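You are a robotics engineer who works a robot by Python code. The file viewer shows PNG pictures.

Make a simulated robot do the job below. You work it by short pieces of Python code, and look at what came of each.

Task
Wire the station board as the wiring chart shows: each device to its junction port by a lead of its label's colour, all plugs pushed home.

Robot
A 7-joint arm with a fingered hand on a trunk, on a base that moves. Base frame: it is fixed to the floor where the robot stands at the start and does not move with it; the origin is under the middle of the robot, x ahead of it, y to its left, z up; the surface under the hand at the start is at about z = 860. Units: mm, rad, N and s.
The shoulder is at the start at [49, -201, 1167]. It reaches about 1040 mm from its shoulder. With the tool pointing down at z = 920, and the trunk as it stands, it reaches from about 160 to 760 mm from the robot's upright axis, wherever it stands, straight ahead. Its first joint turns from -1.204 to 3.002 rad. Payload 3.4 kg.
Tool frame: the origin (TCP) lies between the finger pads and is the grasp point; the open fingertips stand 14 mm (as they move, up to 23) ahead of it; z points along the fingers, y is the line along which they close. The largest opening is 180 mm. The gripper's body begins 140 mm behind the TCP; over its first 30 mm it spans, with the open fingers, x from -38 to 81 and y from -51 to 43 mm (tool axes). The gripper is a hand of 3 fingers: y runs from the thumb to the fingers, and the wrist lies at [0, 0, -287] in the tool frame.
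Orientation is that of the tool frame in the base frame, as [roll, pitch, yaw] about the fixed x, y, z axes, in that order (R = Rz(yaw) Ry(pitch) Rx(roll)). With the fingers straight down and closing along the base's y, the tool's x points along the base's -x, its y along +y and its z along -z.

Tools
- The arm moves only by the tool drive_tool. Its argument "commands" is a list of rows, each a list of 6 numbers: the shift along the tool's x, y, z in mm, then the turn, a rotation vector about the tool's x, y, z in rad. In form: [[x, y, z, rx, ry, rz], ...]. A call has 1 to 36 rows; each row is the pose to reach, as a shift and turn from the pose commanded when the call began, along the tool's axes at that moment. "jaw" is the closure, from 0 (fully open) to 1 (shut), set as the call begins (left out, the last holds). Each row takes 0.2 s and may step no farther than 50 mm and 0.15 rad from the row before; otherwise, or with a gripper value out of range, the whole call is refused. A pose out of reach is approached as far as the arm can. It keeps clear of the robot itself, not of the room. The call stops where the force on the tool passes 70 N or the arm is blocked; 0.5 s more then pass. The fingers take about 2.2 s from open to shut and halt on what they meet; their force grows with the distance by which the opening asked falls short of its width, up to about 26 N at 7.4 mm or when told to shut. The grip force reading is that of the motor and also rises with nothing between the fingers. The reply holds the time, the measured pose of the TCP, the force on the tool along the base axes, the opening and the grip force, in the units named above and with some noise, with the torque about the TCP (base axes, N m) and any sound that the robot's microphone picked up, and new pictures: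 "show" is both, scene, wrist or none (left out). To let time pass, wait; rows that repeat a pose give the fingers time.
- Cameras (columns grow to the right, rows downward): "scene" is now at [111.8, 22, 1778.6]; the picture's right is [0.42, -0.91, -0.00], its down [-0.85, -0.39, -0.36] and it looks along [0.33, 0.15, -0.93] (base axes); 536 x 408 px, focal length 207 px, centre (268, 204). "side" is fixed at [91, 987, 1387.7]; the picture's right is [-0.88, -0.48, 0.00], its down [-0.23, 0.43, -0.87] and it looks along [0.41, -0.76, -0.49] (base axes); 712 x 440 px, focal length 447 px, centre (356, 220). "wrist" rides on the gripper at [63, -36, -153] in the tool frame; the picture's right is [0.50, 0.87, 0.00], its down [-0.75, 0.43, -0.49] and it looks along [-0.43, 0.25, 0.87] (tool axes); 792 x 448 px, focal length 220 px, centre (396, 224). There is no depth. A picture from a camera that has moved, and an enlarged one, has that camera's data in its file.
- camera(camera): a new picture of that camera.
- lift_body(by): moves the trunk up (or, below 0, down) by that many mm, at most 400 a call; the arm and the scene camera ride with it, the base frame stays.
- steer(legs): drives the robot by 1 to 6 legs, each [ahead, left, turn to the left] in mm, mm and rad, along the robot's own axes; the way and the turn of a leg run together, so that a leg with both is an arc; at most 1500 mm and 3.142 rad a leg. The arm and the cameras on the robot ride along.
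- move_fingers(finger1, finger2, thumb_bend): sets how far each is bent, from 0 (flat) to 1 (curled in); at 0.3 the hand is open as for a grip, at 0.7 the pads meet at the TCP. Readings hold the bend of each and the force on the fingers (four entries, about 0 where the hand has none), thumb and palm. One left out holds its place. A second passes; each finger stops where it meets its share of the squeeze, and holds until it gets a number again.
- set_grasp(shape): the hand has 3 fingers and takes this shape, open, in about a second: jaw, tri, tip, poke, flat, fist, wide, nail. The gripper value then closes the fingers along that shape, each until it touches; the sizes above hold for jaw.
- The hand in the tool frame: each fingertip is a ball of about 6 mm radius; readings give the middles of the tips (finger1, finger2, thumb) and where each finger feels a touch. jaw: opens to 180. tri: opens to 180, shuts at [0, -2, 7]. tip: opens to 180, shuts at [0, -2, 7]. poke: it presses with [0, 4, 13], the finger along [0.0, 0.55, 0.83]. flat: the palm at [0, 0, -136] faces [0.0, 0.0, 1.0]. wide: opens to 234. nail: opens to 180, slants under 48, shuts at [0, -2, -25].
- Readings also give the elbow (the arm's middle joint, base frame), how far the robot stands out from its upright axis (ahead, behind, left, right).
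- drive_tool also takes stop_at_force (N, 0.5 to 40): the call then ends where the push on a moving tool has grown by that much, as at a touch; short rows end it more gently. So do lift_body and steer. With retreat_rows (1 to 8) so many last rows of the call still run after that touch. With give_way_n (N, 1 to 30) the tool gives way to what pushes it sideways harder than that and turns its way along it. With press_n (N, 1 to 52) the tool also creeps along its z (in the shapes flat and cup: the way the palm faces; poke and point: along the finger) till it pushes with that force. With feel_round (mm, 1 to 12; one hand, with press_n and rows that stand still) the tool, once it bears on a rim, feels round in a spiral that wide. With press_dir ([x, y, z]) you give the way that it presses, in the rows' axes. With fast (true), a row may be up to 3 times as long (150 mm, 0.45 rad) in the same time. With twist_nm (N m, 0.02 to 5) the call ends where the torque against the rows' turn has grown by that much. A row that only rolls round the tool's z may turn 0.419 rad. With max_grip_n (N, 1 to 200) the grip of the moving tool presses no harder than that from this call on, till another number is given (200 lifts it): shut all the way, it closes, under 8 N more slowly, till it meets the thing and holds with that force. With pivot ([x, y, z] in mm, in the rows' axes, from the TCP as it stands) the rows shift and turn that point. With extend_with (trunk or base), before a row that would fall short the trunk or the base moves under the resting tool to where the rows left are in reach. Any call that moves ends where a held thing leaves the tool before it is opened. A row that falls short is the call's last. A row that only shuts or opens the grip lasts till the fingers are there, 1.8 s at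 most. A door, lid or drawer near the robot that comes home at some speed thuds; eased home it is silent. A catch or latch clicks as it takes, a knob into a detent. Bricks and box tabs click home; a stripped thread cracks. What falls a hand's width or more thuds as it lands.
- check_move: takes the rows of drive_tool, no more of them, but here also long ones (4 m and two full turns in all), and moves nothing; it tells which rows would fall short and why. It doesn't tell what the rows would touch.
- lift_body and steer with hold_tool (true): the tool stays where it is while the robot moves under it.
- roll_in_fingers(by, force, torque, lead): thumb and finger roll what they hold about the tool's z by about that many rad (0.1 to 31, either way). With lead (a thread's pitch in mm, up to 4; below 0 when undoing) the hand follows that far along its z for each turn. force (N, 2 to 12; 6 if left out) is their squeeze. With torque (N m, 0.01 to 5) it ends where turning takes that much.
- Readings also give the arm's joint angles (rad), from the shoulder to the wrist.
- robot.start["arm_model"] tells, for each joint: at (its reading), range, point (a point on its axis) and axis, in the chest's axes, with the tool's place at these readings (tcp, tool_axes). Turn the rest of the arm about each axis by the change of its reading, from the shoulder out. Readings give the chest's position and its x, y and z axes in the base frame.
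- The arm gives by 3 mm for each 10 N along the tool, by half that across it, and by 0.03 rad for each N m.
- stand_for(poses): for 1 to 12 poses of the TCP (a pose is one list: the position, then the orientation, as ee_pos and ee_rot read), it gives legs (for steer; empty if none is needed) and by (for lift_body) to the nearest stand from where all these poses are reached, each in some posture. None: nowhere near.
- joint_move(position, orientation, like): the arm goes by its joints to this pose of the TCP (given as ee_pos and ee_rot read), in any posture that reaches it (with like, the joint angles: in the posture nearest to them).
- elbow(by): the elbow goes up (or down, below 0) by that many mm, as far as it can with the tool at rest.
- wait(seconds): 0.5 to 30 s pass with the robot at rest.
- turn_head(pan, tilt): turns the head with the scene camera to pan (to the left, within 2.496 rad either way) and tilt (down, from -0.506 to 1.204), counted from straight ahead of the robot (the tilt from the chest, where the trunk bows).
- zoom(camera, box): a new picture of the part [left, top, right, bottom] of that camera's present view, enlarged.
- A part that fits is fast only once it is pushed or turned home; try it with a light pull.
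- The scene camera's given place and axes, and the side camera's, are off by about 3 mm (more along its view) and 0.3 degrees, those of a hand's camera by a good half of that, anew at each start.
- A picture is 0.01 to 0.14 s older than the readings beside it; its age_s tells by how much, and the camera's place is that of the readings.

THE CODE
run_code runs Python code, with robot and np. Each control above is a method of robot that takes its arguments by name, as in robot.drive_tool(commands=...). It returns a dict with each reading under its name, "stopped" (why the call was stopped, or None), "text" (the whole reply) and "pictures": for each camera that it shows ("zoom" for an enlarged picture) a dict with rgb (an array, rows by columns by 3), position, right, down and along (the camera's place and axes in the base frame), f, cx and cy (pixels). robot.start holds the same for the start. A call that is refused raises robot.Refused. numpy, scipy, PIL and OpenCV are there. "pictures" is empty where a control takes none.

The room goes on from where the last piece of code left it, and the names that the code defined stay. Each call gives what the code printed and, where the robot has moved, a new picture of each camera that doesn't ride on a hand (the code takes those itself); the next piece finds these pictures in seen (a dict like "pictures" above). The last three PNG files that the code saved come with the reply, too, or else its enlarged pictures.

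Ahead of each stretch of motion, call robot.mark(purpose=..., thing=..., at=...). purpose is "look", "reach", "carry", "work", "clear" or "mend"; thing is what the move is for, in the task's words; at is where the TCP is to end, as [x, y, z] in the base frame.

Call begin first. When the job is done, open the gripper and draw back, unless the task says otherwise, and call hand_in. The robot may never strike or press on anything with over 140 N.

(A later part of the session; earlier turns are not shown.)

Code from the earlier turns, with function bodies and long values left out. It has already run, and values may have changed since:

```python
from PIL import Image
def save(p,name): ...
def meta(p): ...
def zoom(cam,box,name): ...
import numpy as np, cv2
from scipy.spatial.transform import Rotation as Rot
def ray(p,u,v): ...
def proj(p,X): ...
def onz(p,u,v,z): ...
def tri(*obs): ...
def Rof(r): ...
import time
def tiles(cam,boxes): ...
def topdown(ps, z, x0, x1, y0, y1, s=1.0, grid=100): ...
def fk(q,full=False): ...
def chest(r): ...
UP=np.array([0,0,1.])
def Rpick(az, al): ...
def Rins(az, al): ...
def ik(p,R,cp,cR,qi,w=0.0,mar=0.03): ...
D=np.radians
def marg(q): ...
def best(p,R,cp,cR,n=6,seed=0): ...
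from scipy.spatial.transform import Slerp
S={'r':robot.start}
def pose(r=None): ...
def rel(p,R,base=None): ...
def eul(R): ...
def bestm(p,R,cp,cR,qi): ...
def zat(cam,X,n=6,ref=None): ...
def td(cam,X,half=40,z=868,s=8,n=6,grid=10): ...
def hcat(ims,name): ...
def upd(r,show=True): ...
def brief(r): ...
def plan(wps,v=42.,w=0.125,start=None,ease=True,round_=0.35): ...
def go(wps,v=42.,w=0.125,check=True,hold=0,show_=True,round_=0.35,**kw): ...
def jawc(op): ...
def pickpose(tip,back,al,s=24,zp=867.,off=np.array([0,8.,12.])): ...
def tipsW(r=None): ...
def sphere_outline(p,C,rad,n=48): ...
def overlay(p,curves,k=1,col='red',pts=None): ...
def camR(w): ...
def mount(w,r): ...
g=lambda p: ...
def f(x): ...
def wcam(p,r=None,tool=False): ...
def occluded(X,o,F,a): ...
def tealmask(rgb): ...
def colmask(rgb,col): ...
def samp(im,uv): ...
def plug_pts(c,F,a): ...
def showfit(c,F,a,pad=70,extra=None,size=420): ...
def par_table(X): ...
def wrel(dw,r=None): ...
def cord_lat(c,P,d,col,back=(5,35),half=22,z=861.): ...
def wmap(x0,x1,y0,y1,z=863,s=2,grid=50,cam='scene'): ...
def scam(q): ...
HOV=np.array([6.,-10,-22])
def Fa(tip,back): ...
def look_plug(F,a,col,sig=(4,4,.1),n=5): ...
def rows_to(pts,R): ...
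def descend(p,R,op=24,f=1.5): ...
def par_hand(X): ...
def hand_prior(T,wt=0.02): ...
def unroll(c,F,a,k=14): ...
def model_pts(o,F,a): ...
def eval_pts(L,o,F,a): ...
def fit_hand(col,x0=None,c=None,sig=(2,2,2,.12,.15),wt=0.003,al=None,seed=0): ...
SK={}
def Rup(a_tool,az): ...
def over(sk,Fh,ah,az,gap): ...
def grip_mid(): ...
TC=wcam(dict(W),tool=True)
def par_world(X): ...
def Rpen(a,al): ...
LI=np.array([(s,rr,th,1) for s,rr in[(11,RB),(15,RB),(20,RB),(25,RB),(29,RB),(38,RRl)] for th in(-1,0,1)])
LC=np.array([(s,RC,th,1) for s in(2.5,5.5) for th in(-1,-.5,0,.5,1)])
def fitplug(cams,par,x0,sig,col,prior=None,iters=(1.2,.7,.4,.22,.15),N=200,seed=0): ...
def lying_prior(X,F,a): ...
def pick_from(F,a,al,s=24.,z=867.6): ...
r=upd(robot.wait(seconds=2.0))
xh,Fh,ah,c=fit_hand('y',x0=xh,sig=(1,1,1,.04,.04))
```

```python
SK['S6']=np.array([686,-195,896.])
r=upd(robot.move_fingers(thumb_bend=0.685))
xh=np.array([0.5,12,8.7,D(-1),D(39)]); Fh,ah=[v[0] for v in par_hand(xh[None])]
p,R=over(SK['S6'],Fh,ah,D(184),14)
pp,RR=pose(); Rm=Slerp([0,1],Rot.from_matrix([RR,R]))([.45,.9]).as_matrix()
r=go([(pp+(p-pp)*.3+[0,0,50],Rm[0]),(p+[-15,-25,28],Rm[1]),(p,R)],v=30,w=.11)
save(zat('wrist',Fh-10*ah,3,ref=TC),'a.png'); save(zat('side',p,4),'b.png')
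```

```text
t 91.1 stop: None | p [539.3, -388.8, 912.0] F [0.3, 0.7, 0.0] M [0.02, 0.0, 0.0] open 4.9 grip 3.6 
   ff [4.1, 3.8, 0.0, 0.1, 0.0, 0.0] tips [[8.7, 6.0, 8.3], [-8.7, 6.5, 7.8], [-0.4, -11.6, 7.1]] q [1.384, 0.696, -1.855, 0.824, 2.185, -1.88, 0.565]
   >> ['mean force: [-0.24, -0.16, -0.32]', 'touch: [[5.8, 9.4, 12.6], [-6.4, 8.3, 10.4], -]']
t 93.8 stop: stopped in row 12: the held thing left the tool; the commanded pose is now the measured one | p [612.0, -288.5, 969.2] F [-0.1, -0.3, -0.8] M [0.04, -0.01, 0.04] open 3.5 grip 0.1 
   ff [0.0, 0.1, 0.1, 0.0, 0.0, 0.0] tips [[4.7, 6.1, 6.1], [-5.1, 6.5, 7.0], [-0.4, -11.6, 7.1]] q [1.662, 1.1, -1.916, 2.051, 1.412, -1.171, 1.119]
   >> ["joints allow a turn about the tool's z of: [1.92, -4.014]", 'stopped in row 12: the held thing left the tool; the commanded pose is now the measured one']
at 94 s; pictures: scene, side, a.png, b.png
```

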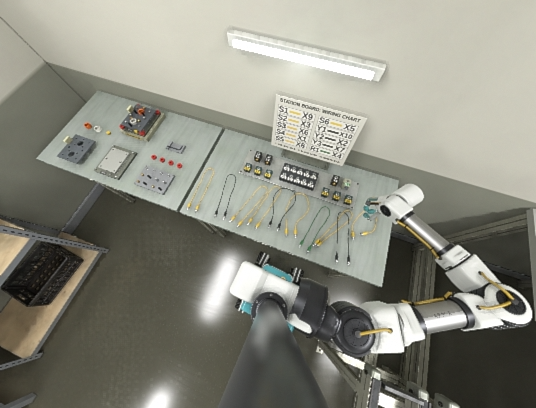

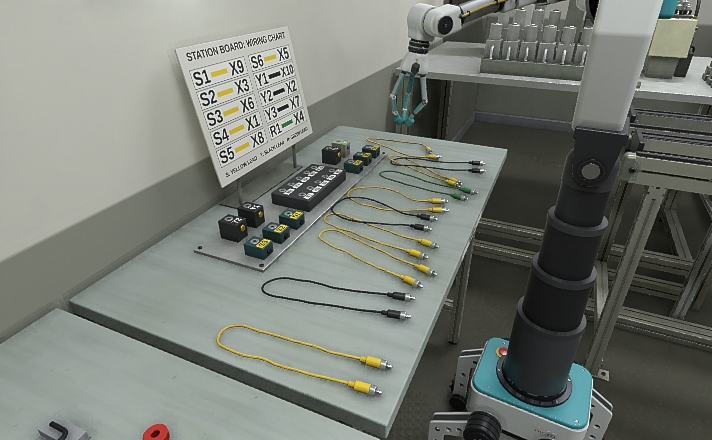

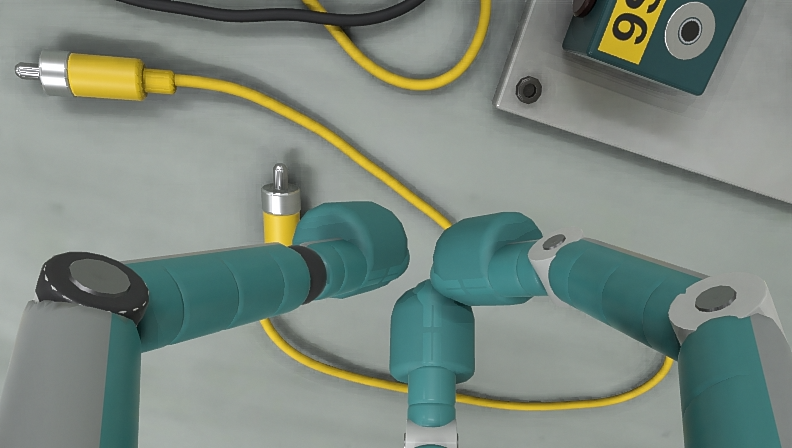

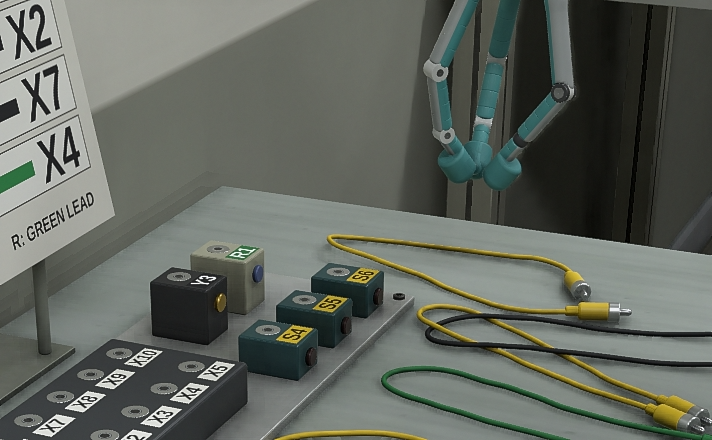

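```python
pp,RR=pose(); cw=wcam(zat('wrist',RR.T@(np.array([570,-335,866])-pp),2.2,ref=TC))
topdown([cw],864,480,700,-430,-250,3.5,grid=20).save('a.png')
```

```text
at 97 s; pictures: a.png
```

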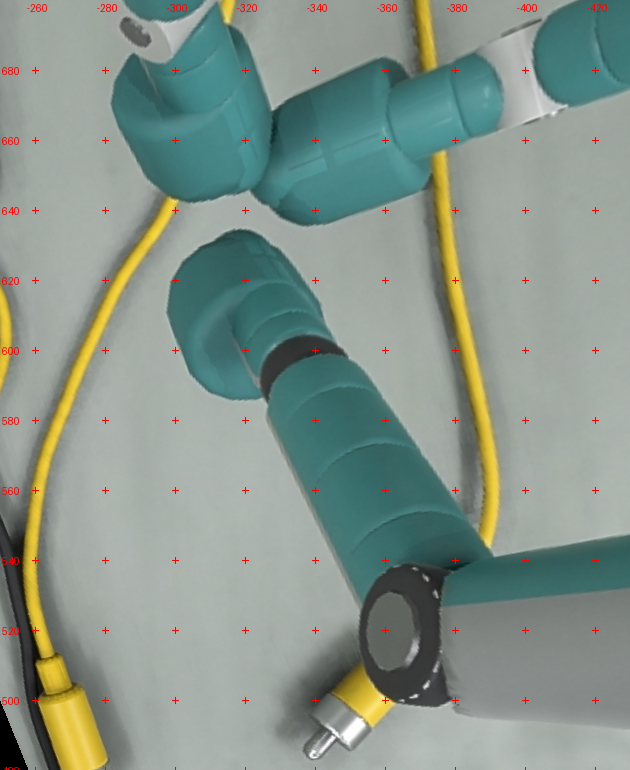

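```python
save(robot.zoom(camera='side',box=[365,120,484,194])['pictures']['zoom'],'a.png')
wmap(300,820,-500,-60,s=1.8).save('b.png')
```

```text
at 98 s; pictures: a.png, b.png
```

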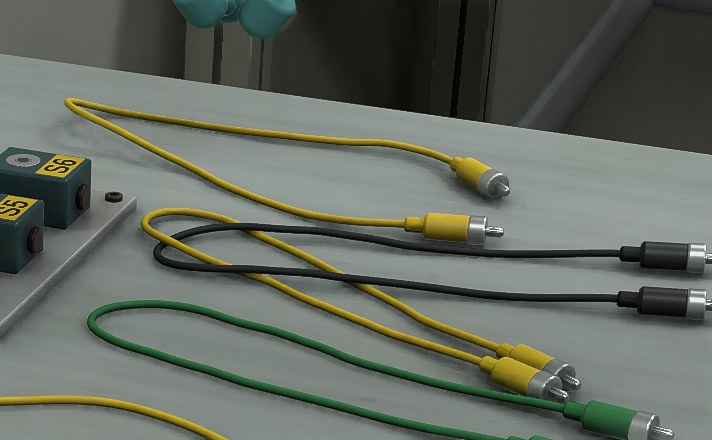

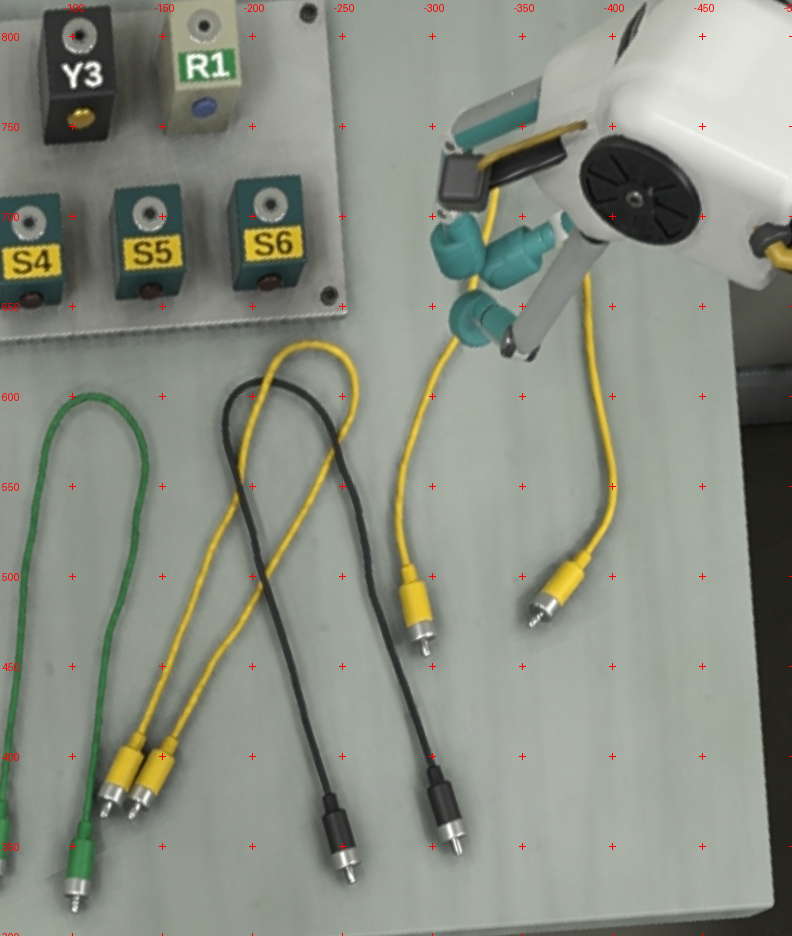

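```python
pa=robot.zoom(camera='side',box=[365,120,484,194])['pictures']['zoom']
old=np.array(Image.open('a.png')); print((np.abs(old.astype(int)-pa['rgb']).max(2)>45).sum())
time.sleep(.4)
pb=robot.zoom(camera='side',box=[365,120,484,194])['pictures']['zoom']; print((np.abs(pb['rgb'].astype(int)-pa['rgb']).max(2)>45).sum())
save(pb,'a.png')
```

```text
0
0
at 98 s; pictures: a.png
```

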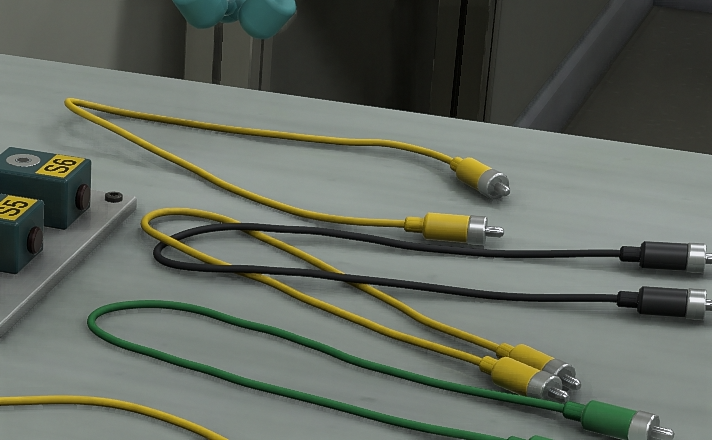

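```python
AL=D(40)
F,a=Fa((470,-346),(510,-378)); p,R=pick_from(F,a,AL); pp,RR=pose()
robot.mark(purpose='mend',thing='yellow lead, plug for S6',at=[float(v) for v in p])
print(robot.check_move(commands=[rel(p+R@HOV,R),rel(p,R)])['text'])
r=go([(p+R@HOV+[10,0,30],R),(p+R@HOV,R)],jaw=jawc(34),v=42,w=.13)
def look_plug(F,a,col,sig=(4,4,.6,.1,.03),n=5):
    pp,RR=pose(); c=wcam(zat('wrist',RR.T@(F+16*a-pp),n,ref=TC)); M=F+16*a
    x,F,a,sc=fitplug([c],par_world,[M[0],M[1],866.6,np.arctan2(-a[1],-a[0]),0.01],sig,col,prior=lying_prior)
    print('plug mid',x[:3],'az/el',np.degrees(x[3:]),'sc %.2f'%sc)
    return F,a,sc,c
F,a,sc,c=look_plug(F,a,'y'); hcat([showfit(c,F,a,pad=160)],'a.png')
```

```text
every row is in reach
fingertips at the last pose, as now bent (base frame): [[498.0, -362.0, 871.0], [491.0, -370.0, 870.0], [485.0, -358.0, 884.0]]
t 101.1 stop: None | p [507.0, -369.3, 901.4] F [-0.1, 0.1, 1.2] M [-0.04, -0.01, 0.02] open 33.9 grip 0.0 
   ff [0.0, 0.0, 0.1, 0.0, 0.0, 0.1] tips [[19.5, 11.9, 7.0], [-19.6, 11.3, 6.6], [0.4, -23.2, 7.1]] q [1.382, 0.845, -1.874, 1.021, 2.323, -1.754, 0.759]
   >> ["joints allow a turn about the tool's z of: [2.443, -3.84]"]
plug mid [ 480.25 -366.46  866.2 ] az/el [141.23  -0.08] sc 0.62
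at 101 s; pictures: scene, side, a.png
```

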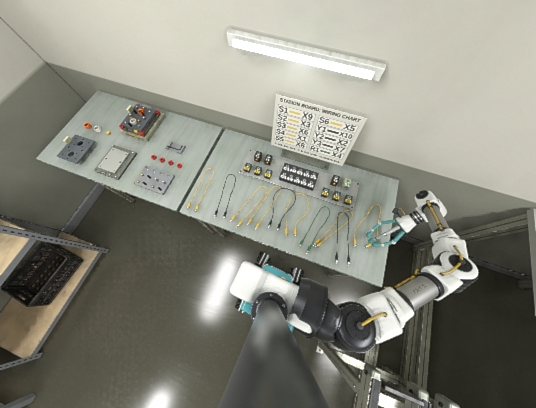

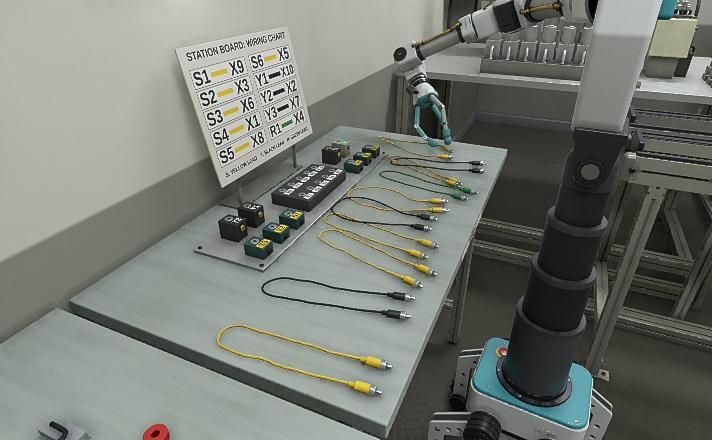

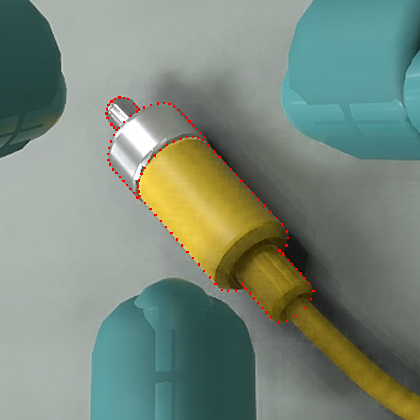

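```python
def descend(p,R,op=19,f=1.5,**kw):
    pp,RR=pose(); m=p+R@np.array([0,-5,-6.])
    pts=[pp+(m-pp)*k for k in(.25,.5,.75,1)]+[m+(p-m)*k for k in(.4,.7,.9)]+[p-UP*k for k in(.5,1.5,2.5,3.5,4.5)]
    Rs=Slerp([0,1],Rot.from_matrix([RR,R]))([.3,.6,.85]+[1]*9).as_matrix()
    return upd(robot.drive_tool(commands=[[float(x) for x in rel(q,Q)] for q,Q in zip(pts,Rs)],jaw=jawc(op),stop_at_force=f,**kw))
p,R=pick_from(F,a,AL,s=24,z=867.3)
r=descend(p,R,max_grip_n=9); print(p,tipsW())
c1=zat('wrist',[0,0,10],6,ref=TC)
r=upd(robot.move_fingers(finger1=0.69,finger2=0.69)); print(tipsW(),r['bend'])
xh,Fh,ah,c=fit_hand('y')
hcat([Image.fromarray(c1['rgb']),showfit(c,Fh,ah,pad=160)],'a.png')
```

```text
t 104.6 stop: stopped in row 11: the force on the tool changed by as much as was asked; the commanded pose now lies on the row's line, as far along as the tool got | p [486.8, -371.8, 877.3] F [-0.3, 0.1, 1.1] M [0.02, -0.01, 0.0] open 17.9 grip 0.1 
   ff [0.5, 0.1, 0.1, 0.1, 0.0, 0.1] tips [[13.2, 7.6, 6.5], [-13.3, 7.7, 6.8], [0.8, -16.4, 8.0]] q [1.351, 0.89, -1.878, 1.101, 2.297, -1.684, 0.761]
   >> ['touch: [[11.8, 11.2, 13.4], -, -]', "joints allow a turn about the tool's z of: [2.443, -3.84]", "stopped in row 11: the force on the tool changed by as much as was asked; the commanded pose now lies on the row's line, as far along as the tool got"]
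[ 487.24 -372.08  877.51] [[ 495.05 -361.53  867.26]
 [ 478.3  -382.07  867.07]
 [ 474.28 -360.67  884.58]]
t 105.8 stop: None | p [487.0, -371.7, 877.7] F [-0.1, -0.6, 1.3] M [0.02, 0.05, -0.02] open 10.0 grip 5.4 
   ff [6.4, 4.9, 0.0, 0.1, 0.1, 0.1] tips [[11.5, 5.7, 8.6], [-9.8, 5.1, 7.7], [0.8, -16.4, 8.0]] q [1.351, 0.89, -1.878, 1.101, 2.297, -1.684, 0.761]
   >> ['mean force: [0.38, 0.12, 0.49]', 'touch: [[9.3, 6.9, 10.9], [-5.8, 5.6, 9.6], -]']
[[ 491.99 -360.99  867.75]
 [ 478.85 -377.75  868.85]
 [ 474.5  -360.56  884.98]] [0.66, 0.68, 0.66]
hand fit [ 0.57  5.75 10.62] yaw/al [-6.85 25.94] s_pinch 24.7 off 1.14 sc 0.50 tip [-3.42 -8.8  40.53]
at 106 s; pictures: scene, side, a.png
```

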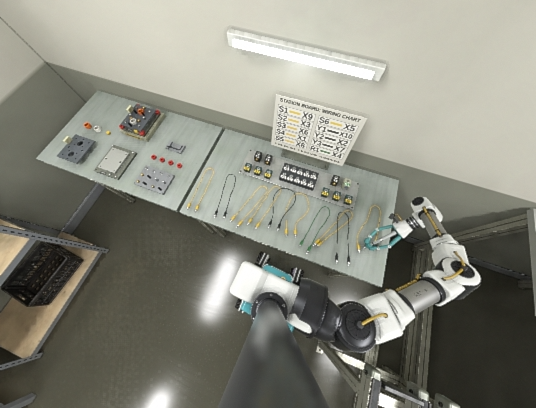

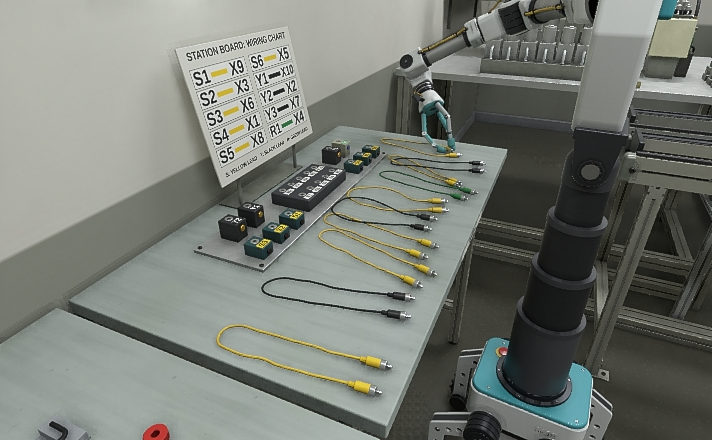

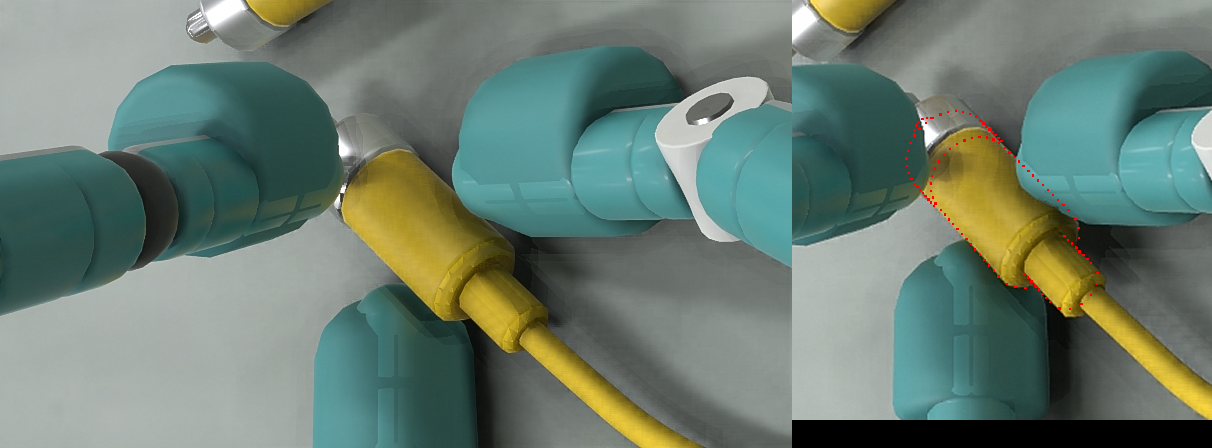

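```python
robot.mark(purpose='carry',thing='yellow lead, plug for S6',at=[683.,-192.,925.])
r=upd(robot.drive_tool(commands=[wrel([0,0,5]),wrel([2,0,16]),wrel([6,2,30])])); print(r['bend'])
def fit_hand(col,x0=None,c=None,sig=(1.5,1.5,1.5,.06,.06),wt=0.003,ns=3,wa=0.3,verbose=True):
    mid=grip_mid()
    if c is None: c=wcam(zat('wrist',mid+[0,-5,8],5,ref=TC),tool=True)
    if x0 is None: x0=[*mid,0,AL]
    x0=np.array(x0,float); hp=hand_prior([mid,mid],wt); out=[]
    pr=lambda X,F,a: hp(X,F,a)+wa*((X[:,3:]-x0[3:])**2).sum(1)
    for sd in range(ns):
        out.append(fitplug([c],par_hand,x0,sig,col,prior=pr,N=220,seed=sd,iters=(1.0,.6,.35,.2,.14,.12) if sd!=1 else (.5,.35,.2,.14,.12)))
    out.sort(key=lambda o:-o[3]); x,F,a,sc=out[0]
    T=np.array(S['r']['fingertips']); v=(T[0]+T[1])/2-F; n=np.cross([1,0,0],a); n/=np.linalg.norm(n)
    if verbose: print('hand fit',x[:3],'yaw/al',np.degrees(x[3:]),'s_pinch %.1f high %.1f sc %.3f'%(v@a,-(v@n),sc),'tip',F-9.5*a,'others',[(np.degrees(o[0][3:]).round(1).tolist(),round(o[3],3)) for o in out[1:]])
    return x,F,a,c
xh,Fh,ah,c=fit_hand('y'); hcat([showfit(c,Fh,ah,pad=120),Image.fromarray(zat('side',pose()[0],6)['rgb'])],'a.png')
```

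```text
t 107.0 stop: None | p [492.9, -369.8, 907.5] F [0.0, -0.1, -0.8] M [-0.01, 0.01, 0.01] open 11.1 grip 5.6 
   ff [5.3, 5.2, 0.0, 0.0, 0.0, 0.0] tips [[12.2, 7.2, 9.4], [-9.6, 5.7, 8.1], [0.8, -16.4, 8.0]] q [1.398, 0.918, -1.861, 1.152, 2.297, -1.717, 0.81]
   >> ['touch: [[8.2, 6.9, 9.2], [-5.5, 6.1, 9.3], -]', "joints allow a turn about the tool's z of: [2.443, -3.84]"]
[0.66, 0.67, 0.66]
hand fit [0.95 6.64 9.74] yaw/al [-3.82 35.14] s_pinch 24.7 high 0.7 sc 0.571 tip [ -1.28 -12.6   37.08] others [([-4.5, 33.2], 0.565), ([-4.5, 33.2], 0.565)]
at 107 s; pictures: scene, side, a.png
```

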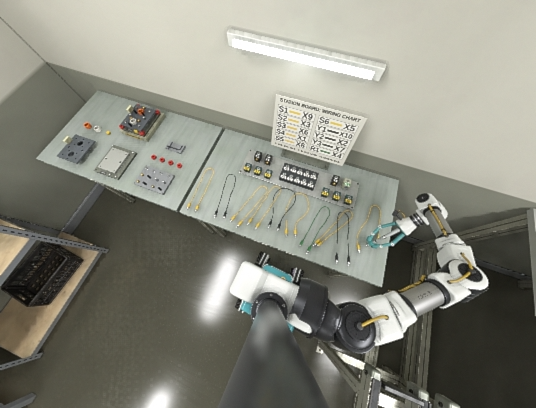

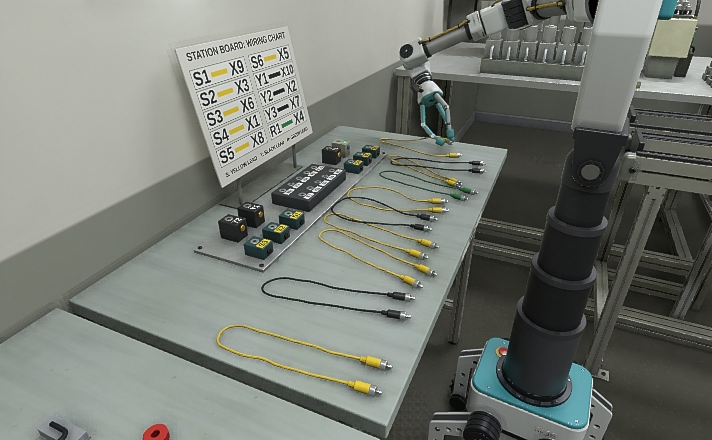

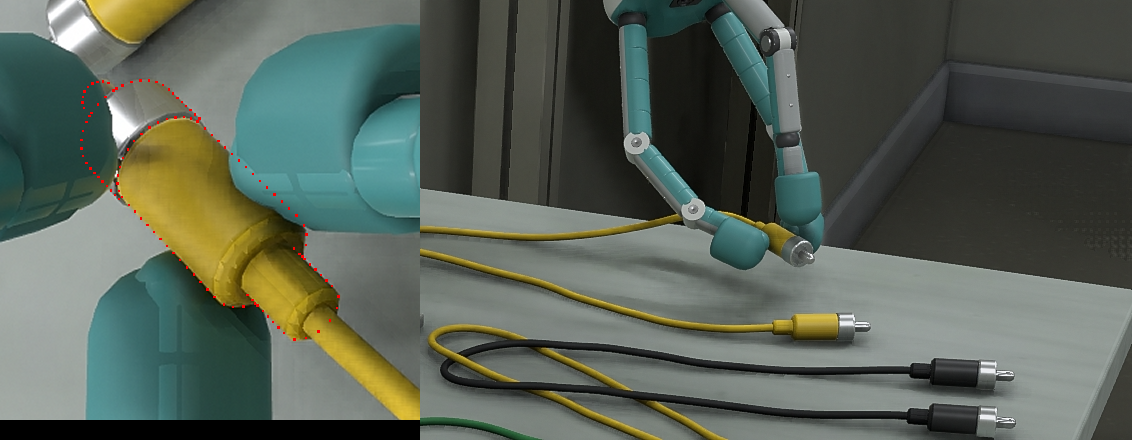

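```python
p,R=over(SK['S6'],Fh,ah,D(184),14)
pp,RR=pose(); Rm=Slerp([0,1],Rot.from_matrix([RR,R]))([.45,.9]).as_matrix()
r=go([(pp+(p-pp)*.35+[0,0,30],Rm[0]),(p+[-15,-30,18],Rm[1]),(p,R)],v=30,w=.11)
save(zat('wrist',Fh-10*ah,4,ref=TC),'a.png'); save(zat('side',p,4),'b.png')
```

```text
t 111.6 stop: None | p [675.4, -197.3, 947.7] F [-0.1, -0.5, -0.5] M [0.04, 0.02, -0.02] open 11.2 grip 4.7 
   ff [5.0, 5.1, 0.1, 0.0, 0.0, 0.0] tips [[11.7, 8.2, 9.0], [-9.6, 5.7, 8.1], [0.8, -16.4, 8.0]] q [1.421, 1.009, -1.969, 2.138, 0.527, -0.96, 1.504]
   >> ['touch: [[7.9, 7.2, 9.2], [-6.3, 6.5, 8.9], -]', "joints allow a turn about the tool's z of: [3.316, -4.887]"]
at 112 s; pictures: scene, side, a.png, b.png
```

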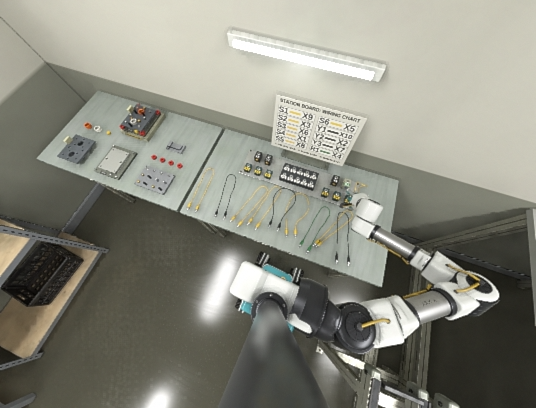

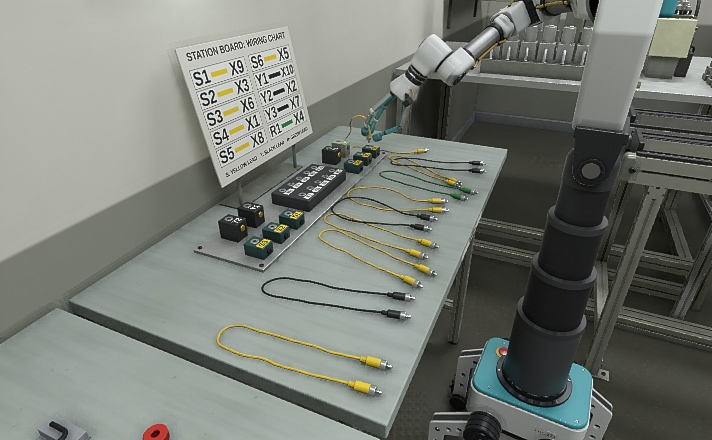

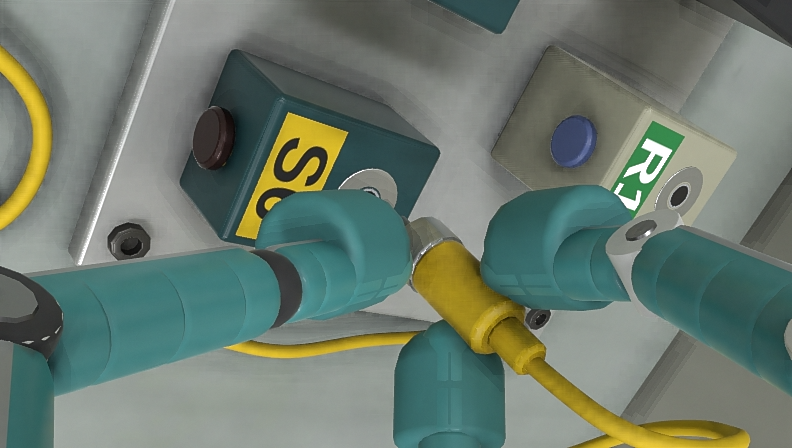

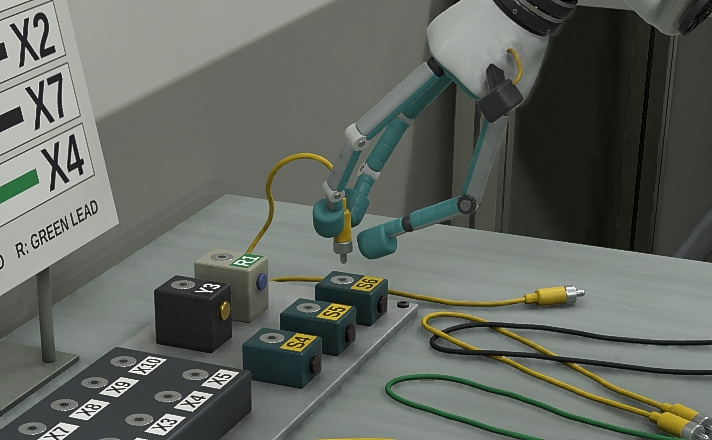

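```python
def fitplug(cams,par,x0,sig,col,prior=None,iters=(1.2,.7,.4,.22,.15),N=200,seed=0):
    rg=np.random.default_rng(seed); x=np.array(x0,float); C=np.diag(np.array(sig,float)**2)
    pre=[(c,np.sqrt(c['rgb'].astype(np.float32)),(~tealmask(c['rgb'])).astype(np.float32),colmask(c['rgb'],col).astype(np.float32)) for c in cams]
    def sh(c,X): 
        k=c.get('shift'); return 0 if k is None else X[:,k,None]*c['right']+X[:,k+1,None]*c['down']
    for bl in iters:
        F,a=par(x[None]); st=[]
        for c,im,ok,cm in pre:
            k=c['f']/((F[0]-c['position'])@c['along']); sg=max(bl*k,.8)
            okb=cv2.GaussianBlur(ok,(0,0),sg)+1e-3; g=cv2.GaussianBlur(im*ok[...,None],(0,0),sg)/okb[...,None]
            gx=np.gradient(g,axis=1)*sg; gy=np.gradient(g,axis=0)*sg
            st.append((c,(gx*gx).sum(2)*ok,(gx*gy).sum(2)*ok,(gy*gy).sum(2)*ok,1-ok,cv2.GaussianBlur(cm*ok+.5*(1-ok),(0,0),sg*.5),model_pts(c['position'],F[0],a[0])))
        for it in range(4):
            Xs=rg.multivariate_normal(x,C,N); Xs[0]=x; F0,a=par(Xs); sc=np.zeros(N)
            for c,xx,xy,yy,oc,cm,L in st:
                F=F0+sh(c,Xs)
                X,Tn=eval_pts(L,c['position'],F,a); uv=proj(c,X); t=proj(c,X+.2*Tn)-uv; t/=np.linalg.norm(t,axis=-1,keepdims=True)+1e-9
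                nx,ny=-t[...,1],t[...,0]; e=np.sqrt(np.maximum(samp(xx,uv)*nx*nx+2*samp(xy,uv)*nx*ny+samp(yy,uv)*ny*ny,0))
                sc+=(e/(e+.8)+.3*samp(oc,uv)).mean(1)
                wv=.3 if bl>.5 else .1
                sc+=wv*samp(cm,proj(c,eval_pts(LI,c['position'],F,a)[0])).mean(1)-.6*wv*samp(cm,proj(c,eval_pts(LC,c['position'],F,a)[0])).mean(1)
            if prior is not None: sc-=prior(Xs,F0,a)
            i=np.argsort(-sc)[:N//8]; dlt=Xs[i]-x; x=Xs[i].mean(0); C=.75*np.cov(Xs[i].T)+.25*dlt.T@dlt/len(i)+.12*C
    F,a=par(x[None]); return x,F[0],a[0],float(sc.max())
def totool(c,r=None):
    pp,RR=pose(r); o=dict(c); o.update(position=RR.T@(c['position']-pp),right=RR.T@c['right'],down=RR.T@c['down'],along=RR.T@c['along']); return o
def circ(X,r,n=48):
    t=np.linspace(0,2*np.pi,n); return np.array(X)+r*np.stack([np.cos(t),np.sin(t),0*t],1)
pp,RR=pose()
cw=wcam(zat('wrist',Fh-6*ah,5,ref=TC),tool=True); cs=zat('side',pp+RR@Fh,6)
ims=[topdown([wcam(zat('wrist',RR.T@(SK[k]-pp),6,ref=TC))],zz,SK[k][0]-15+4,SK[k][0]+15+4,SK[k][1]-15-6,SK[k][1]+15-6,14,grid=5) for k,zz in (('S5',896),('R1',912))]
ims.append(topdown([wcam(cw)],896,671,701,-210,-180,14,grid=5)); hcat(ims,'a.png')
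hcat([showfit(cw,Fh,ah,pad=150,size=500),showfit(cs,pp+RR@Fh,RR@ah,extra=[proj(cs,circ(SK['S6'],9))],size=500)],'b.png')
```

```text
at 112 s; pictures: a.png, b.png
```

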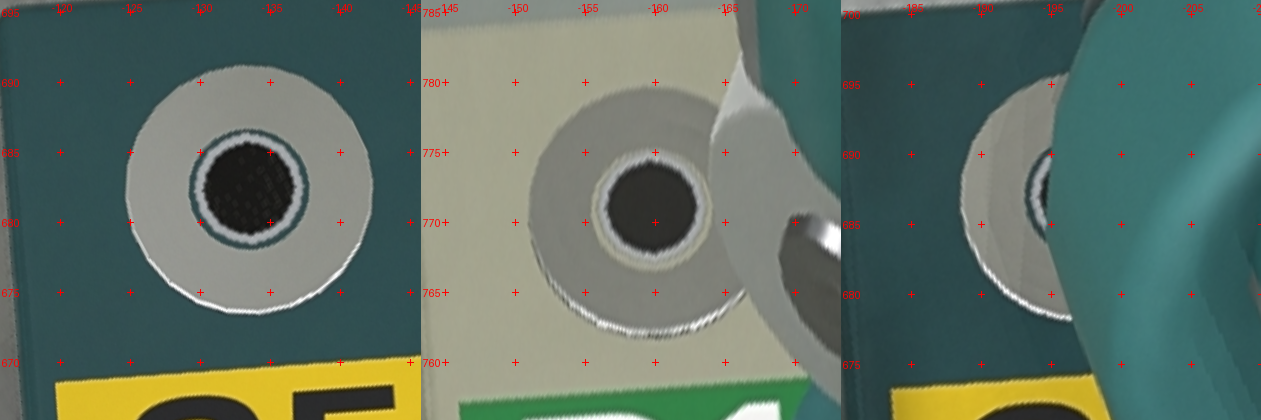

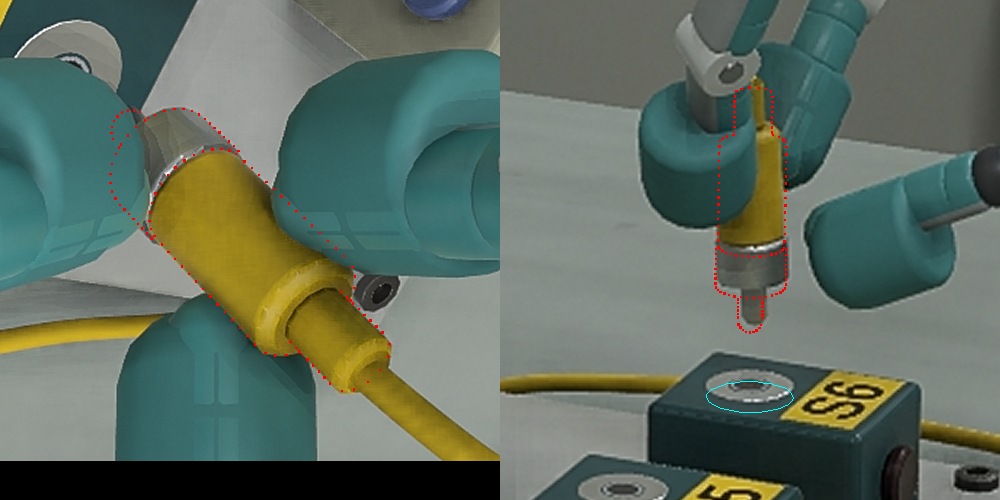

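```python
def fitring(c,X0,rng=7.,rad=8.85):
    """ring centre on the plane z=X0[2], from the outer edge and the dark hole"""
    g=np.sqrt(c['rgb'].astype(np.float32)); k=c['f']/((np.array(X0)-c['position'])@c['along']); g=cv2.GaussianBlur(g,(0,0),max(.7,.18*k))
    t=np.linspace(0,2*np.pi,60,endpoint=False); U=np.stack([np.cos(t),np.sin(t),0*t],1); best=np.array(X0,float)
    v=np.array(X0)-c['position']; st=abs(v[2])/np.linalg.norm(v); dr=max(.45,1.2/k/max(st,.4)*.6)
    for half,step in ((rng,.5),(.8,.1)):
        o=np.arange(-half,half+1e-6,step); G=np.stack(np.meshgrid(o,o,[0.],indexing='ij'),-1).reshape(-1,3)+best
        def at(r): uv=proj(c,G[:,None]+r*U); return np.stack([samp(g[...,i],uv) for i in range(3)],-1)
        e1=np.linalg.norm(at(rad-dr)-at(rad+dr),axis=-1); e2=np.maximum((at(3.3+dr*1.0)-at(3.3-dr*1.4)).mean(-1),0)
        sc=(e1/(e1+1.5)).mean(1)+.6*(e2/(e2+1.5)).mean(1); best=G[np.argmax(sc)]
    return best,float(sc.max())
def aim(name,col,x0,side=True,show='a.png',rng=6):
    pp,RR=pose(); F0,a0=[v[0] for v in par_hand(np.array(x0)[None])]; mid=grip_mid()
    cwt=wcam(zat('wrist',F0+4*a0,5,ref=TC),tool=True); cw=wcam(cwt)
    x,F,a,_=fit_hand(col,x0=x0,c=cwt,ns=2)
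    ck=wcam(zat('wrist',RR.T@(SK[name]-pp),6,ref=TC)); K,s1=fitring(ck,SK[name],rng); ims=[]
    if side:
        cs=zat('side',pp+RR@F,6); cst=totool(cs); cst['shift']=5
        hp=hand_prior([mid,mid],.004); xs=np.array(x)
        pr=lambda X,F_,a_: hp(X,F_,a_)+.3*((X[:,3:5]-xs[3:5])**2).sum(1)+.001*((X[:,5:]-SHS)**2).sum(1)
        x7,F,a,sc=fitplug([cwt,cst],par_hand,[*x,*SHS],[.6,.6,.6,.03,.03,1.5,1.5],col,prior=pr,N=240,iters=(1.,.6,.35,.22,.16,.14)); x=x7[:5]
        cs=dict(cs); cs['position']=cs['position']-x7[5]*cs['right']-x7[6]*cs['down']
        K2,s2=fitring(cs,K,5)
        A=np.zeros((3,3));b=np.zeros(3)
        for c_,X,w_ in ((ck,K,1/.3**2),(cs,K2,1/.6**2)):
            d=X-c_['position']; d/=np.linalg.norm(d); M=(np.eye(3)-np.outer(d,d))*w_; A+=M; b+=M@X
        A[2,2]+=1/1.5**2; b[2]+=SK[name][2]/1.5**2; Kf=np.linalg.solve(A,b)
        print('joint fit',x[:3],np.degrees(x[3:]),'side shift',x7[5:],'| ring wrist',K,round(s1,2),'side',K2,round(s2,2),'->',Kf); K=Kf
        ims.append(showfit(cs,pp+RR@F,RR@a,extra=[proj(cs,circ(K,8.85))],size=400,pad=50))
    else: print('ring',K,round(s1,2))
    tip=pp+RR@(F-9.5*a); print('tip-socket',tip-K,'axis',RR@a)
    ims.insert(0,showfit(cw,pp+RR@F,RR@a,extra=[proj(cw,circ(K,8.85)),proj(cw,circ(K,3.3))],size=400,pad=50))
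    if show: hcat(ims,show)
    return x,F,a,K
SHS=np.array([0.,-2.])
xh,Fh,ah,K=aim('S6','y',xh)
```

```text
hand fit [0.79 6.76 9.85] yaw/al [-3.4  36.19] s_pinch 25.2 high 0.6 sc 0.562 tip [ -1.19 -12.99  36.83] others [([-3.4, 36.2], 0.562)]
joint fit [ 0.53  7.23 10.22] [-2.28 39.31] side shift [-0.39 -1.6 ] | ring wrist [ 686.9 -197.5  896. ] 0.55 side [ 686.5 -197.2  896. ] 1.08 -> [ 686.83 -197.5   896.  ]
tip-socket [-2.22  2.71 14.16] axis [ 0.07 -0.03  1.  ]
at 112 s; pictures: a.png
```

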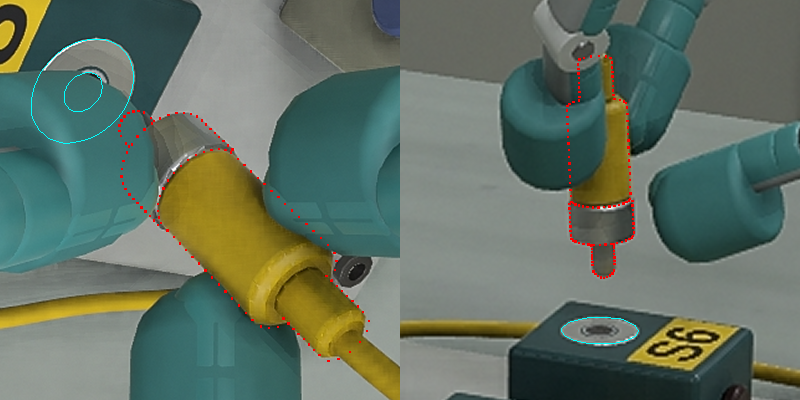

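```python
def azof(R): 
    xw=R[:,0]; return np.arctan2(xw[0],-xw[1])
def tipnow(F,a): pp,RR=pose(); return pp+RR@(F-9.5*a)
def insert(F,a,K,gaps,f,az=None,**kw):
    pp,RR=pose(); az=azof(RR) if az is None else az
    p0,R=over(K,F,a,az,0); g0=(tipnow(F,a)-K)[2]
    pl=plan([(p0+UP*gaps[0],R)],v=5,w=.04,ease=False)+[(p0+UP*g,R) for g in gaps[1:]]
    r=upd(robot.drive_tool(commands=[[float(x) for x in rel(*q)] for q in pl],stop_at_force=f,**kw)); print('tip-socket (rigid)',tipnow(F,a)-K)
    return r
robot.mark(purpose='work',thing='plug into S6',at=[float(v) for v in over(K,Fh,ah,D(184),-9.5)[0]])
r=insert(Fh,ah,K,[5,3,1,-1,-3,-5,-7,-9,-11,-13],3)
hcat([Image.fromarray(zat('side',K+UP*20,6)['rgb']),Image.fromarray(zat('wrist',Fh,5,ref=TC)['rgb'])],'a.png')
```

```text
t 114.1 stop: stopped in row 10: the force on the tool changed by as much as was asked; the commanded pose now lies on the row's line, as far along as the tool got | p [675.5, -199.2, 930.0] F [0.6, 0.5, -1.1] M [0.0, 0.0, -0.02] open 12.3 grip 4.6 
   ff [4.8, 4.7, 0.0, 0.0, 0.0, 0.0] tips [[12.0, 9.3, 9.0], [-10.3, 6.8, 7.9], [0.8, -16.4, 8.0]] q [1.325, 1.007, -1.967, 2.121, 0.328, -0.967, 1.585]
   >> ['touch: [[7.9, 8.1, 9.2], [-6.2, 7.1, 9.2], -]', "joints allow a turn about the tool's z of: [3.316, -4.887]", "stopped in row 10: the force on the tool changed by as much as was asked; the commanded pose now lies on the row's line, as far along as the tool got"]
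tip-socket (rigid) [ 0.81 -0.08 -2.74]
at 114 s; pictures: scene, side, a.png
```

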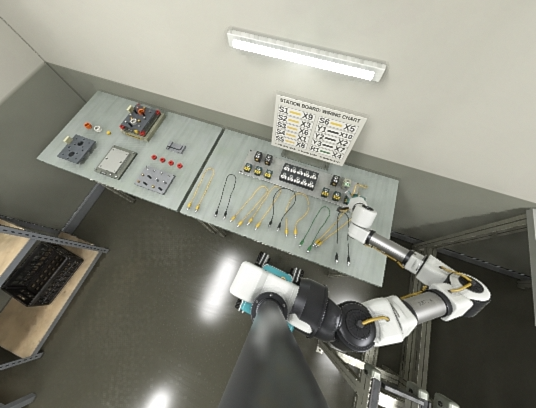

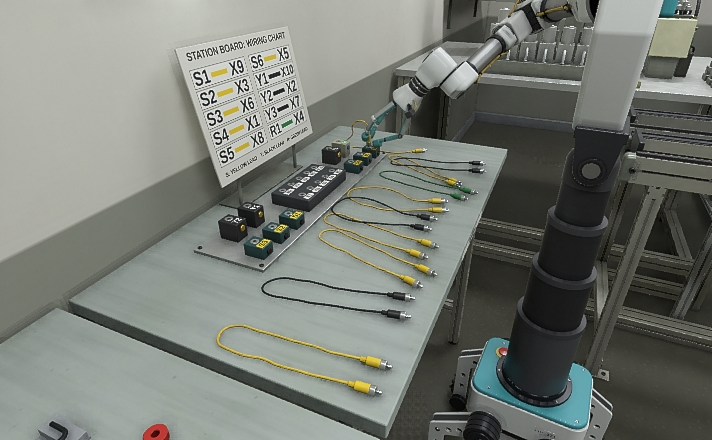

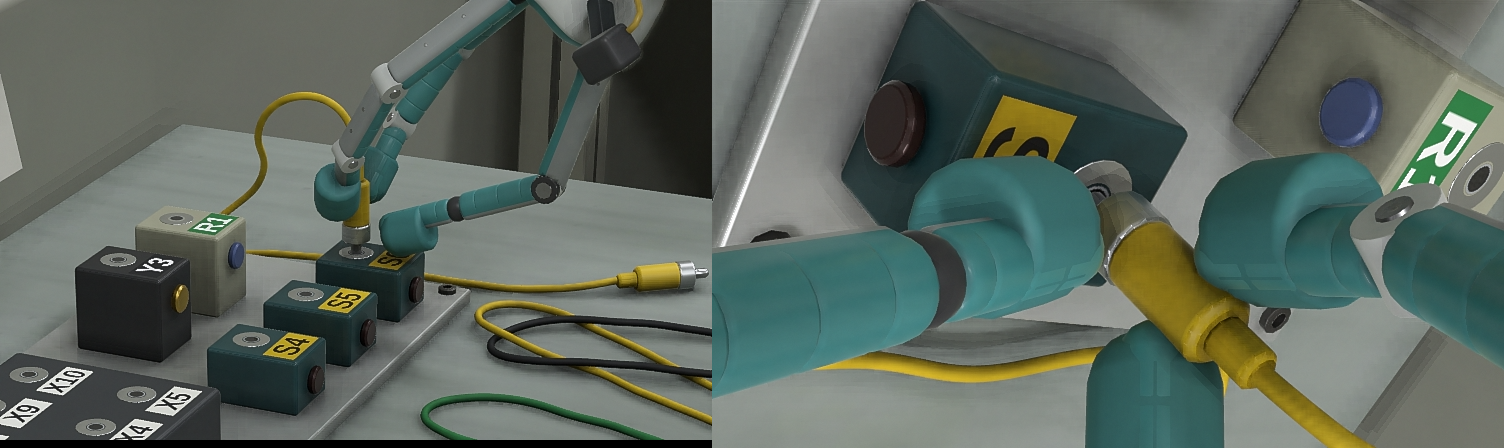

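```python
r=upd(robot.drive_tool(commands=[wrel([0,0,-d]) for d in (1.5,3,4.5,6,7.5,9,10.5,10.5,10.5)],stop_at_force=8)); print(tipnow(Fh,ah)-K)
def crop(p,X,w=220,k=2):
    u,v=proj(p,X); return Image.fromarray(p['rgb']).crop((int(u-w/2),int(v-w/2),int(u+w/2),int(v+w/2))).resize((w*k,w*k),Image.BICUBIC)
hcat([crop(zat('side',K+UP*20,6),K+UP*20),Image.fromarray(zat('wrist',Fh,5,ref=TC)['rgb'])],'a.png')
```

```text
t 119.0 stop: None | p [674.7, -198.4, 921.3] F [-0.7, 0.2, 5.7] M [-0.02, -0.08, 0.0] open 13.4 grip 5.0 
   ff [5.5, 5.7, 0.0, 0.0, 0.0, 0.0] tips [[11.7, 9.4, 10.4], [-8.8, 8.7, 7.5], [0.8, -16.4, 8.0]] q [1.306, 0.998, -1.963, 2.105, 0.309, -0.96, 1.592]
   >> ['mean force: [-0.15, 0.1, 5.64]', 'touch: [[8.1, 10.3, 8.6], [-5.9, 9.1, 9.0], -]', "joints allow a turn about the tool's z of: [3.316, -4.887]"]
[  0.05   0.66 -11.43]
at 119 s; pictures: scene, side, a.png
```

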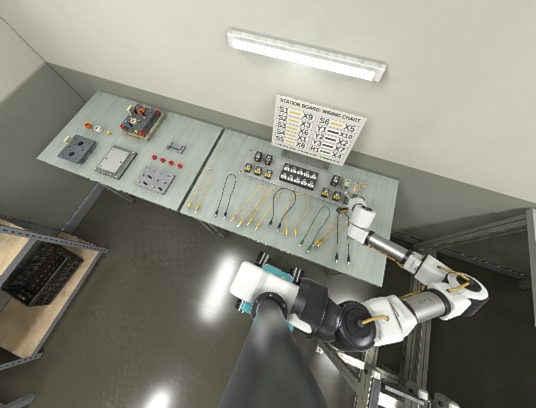

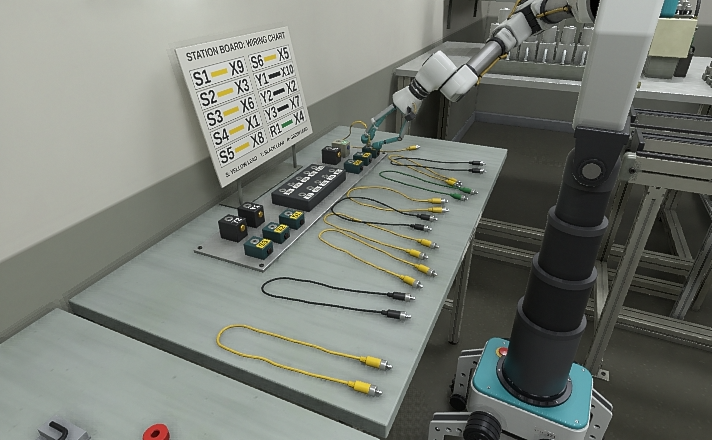

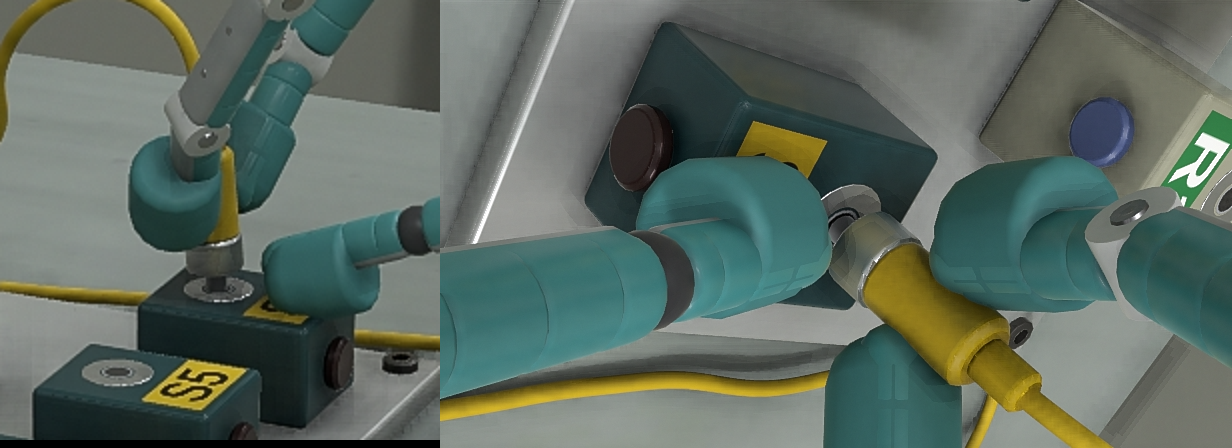

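```python
SK['S6']=K.copy()
x0=xh.copy(); x0[:3]+=6.5*ah
xh2,Fh2,ah2,K2=aim('S6','y',x0,rng=2)
wmap(380,860,-500,-100,s=1.6).save('b.png')
```

```text
hand fit [ 1.36 13.23  6.41] yaw/al [-3.98 41.86] s_pinch 19.3 high 1.4 sc 0.565 tip [-0.97 -9.07 31.3 ] others [([-3.4, 43.1], 0.564)]
joint fit [ 1.19 13.51  6.69] [-3.12 43.93] side shift [-0.86 -2.05] | ring wrist [ 685.83 -196.8   896.  ] 0.53 side [ 685.63 -195.8   896.  ] 0.96 -> [ 686.22 -196.93  895.64]
tip-socket [ 0.57 -0.02 -4.24] axis [0.07 0.02 1.  ]
at 119 s; pictures: a.png, b.png
```

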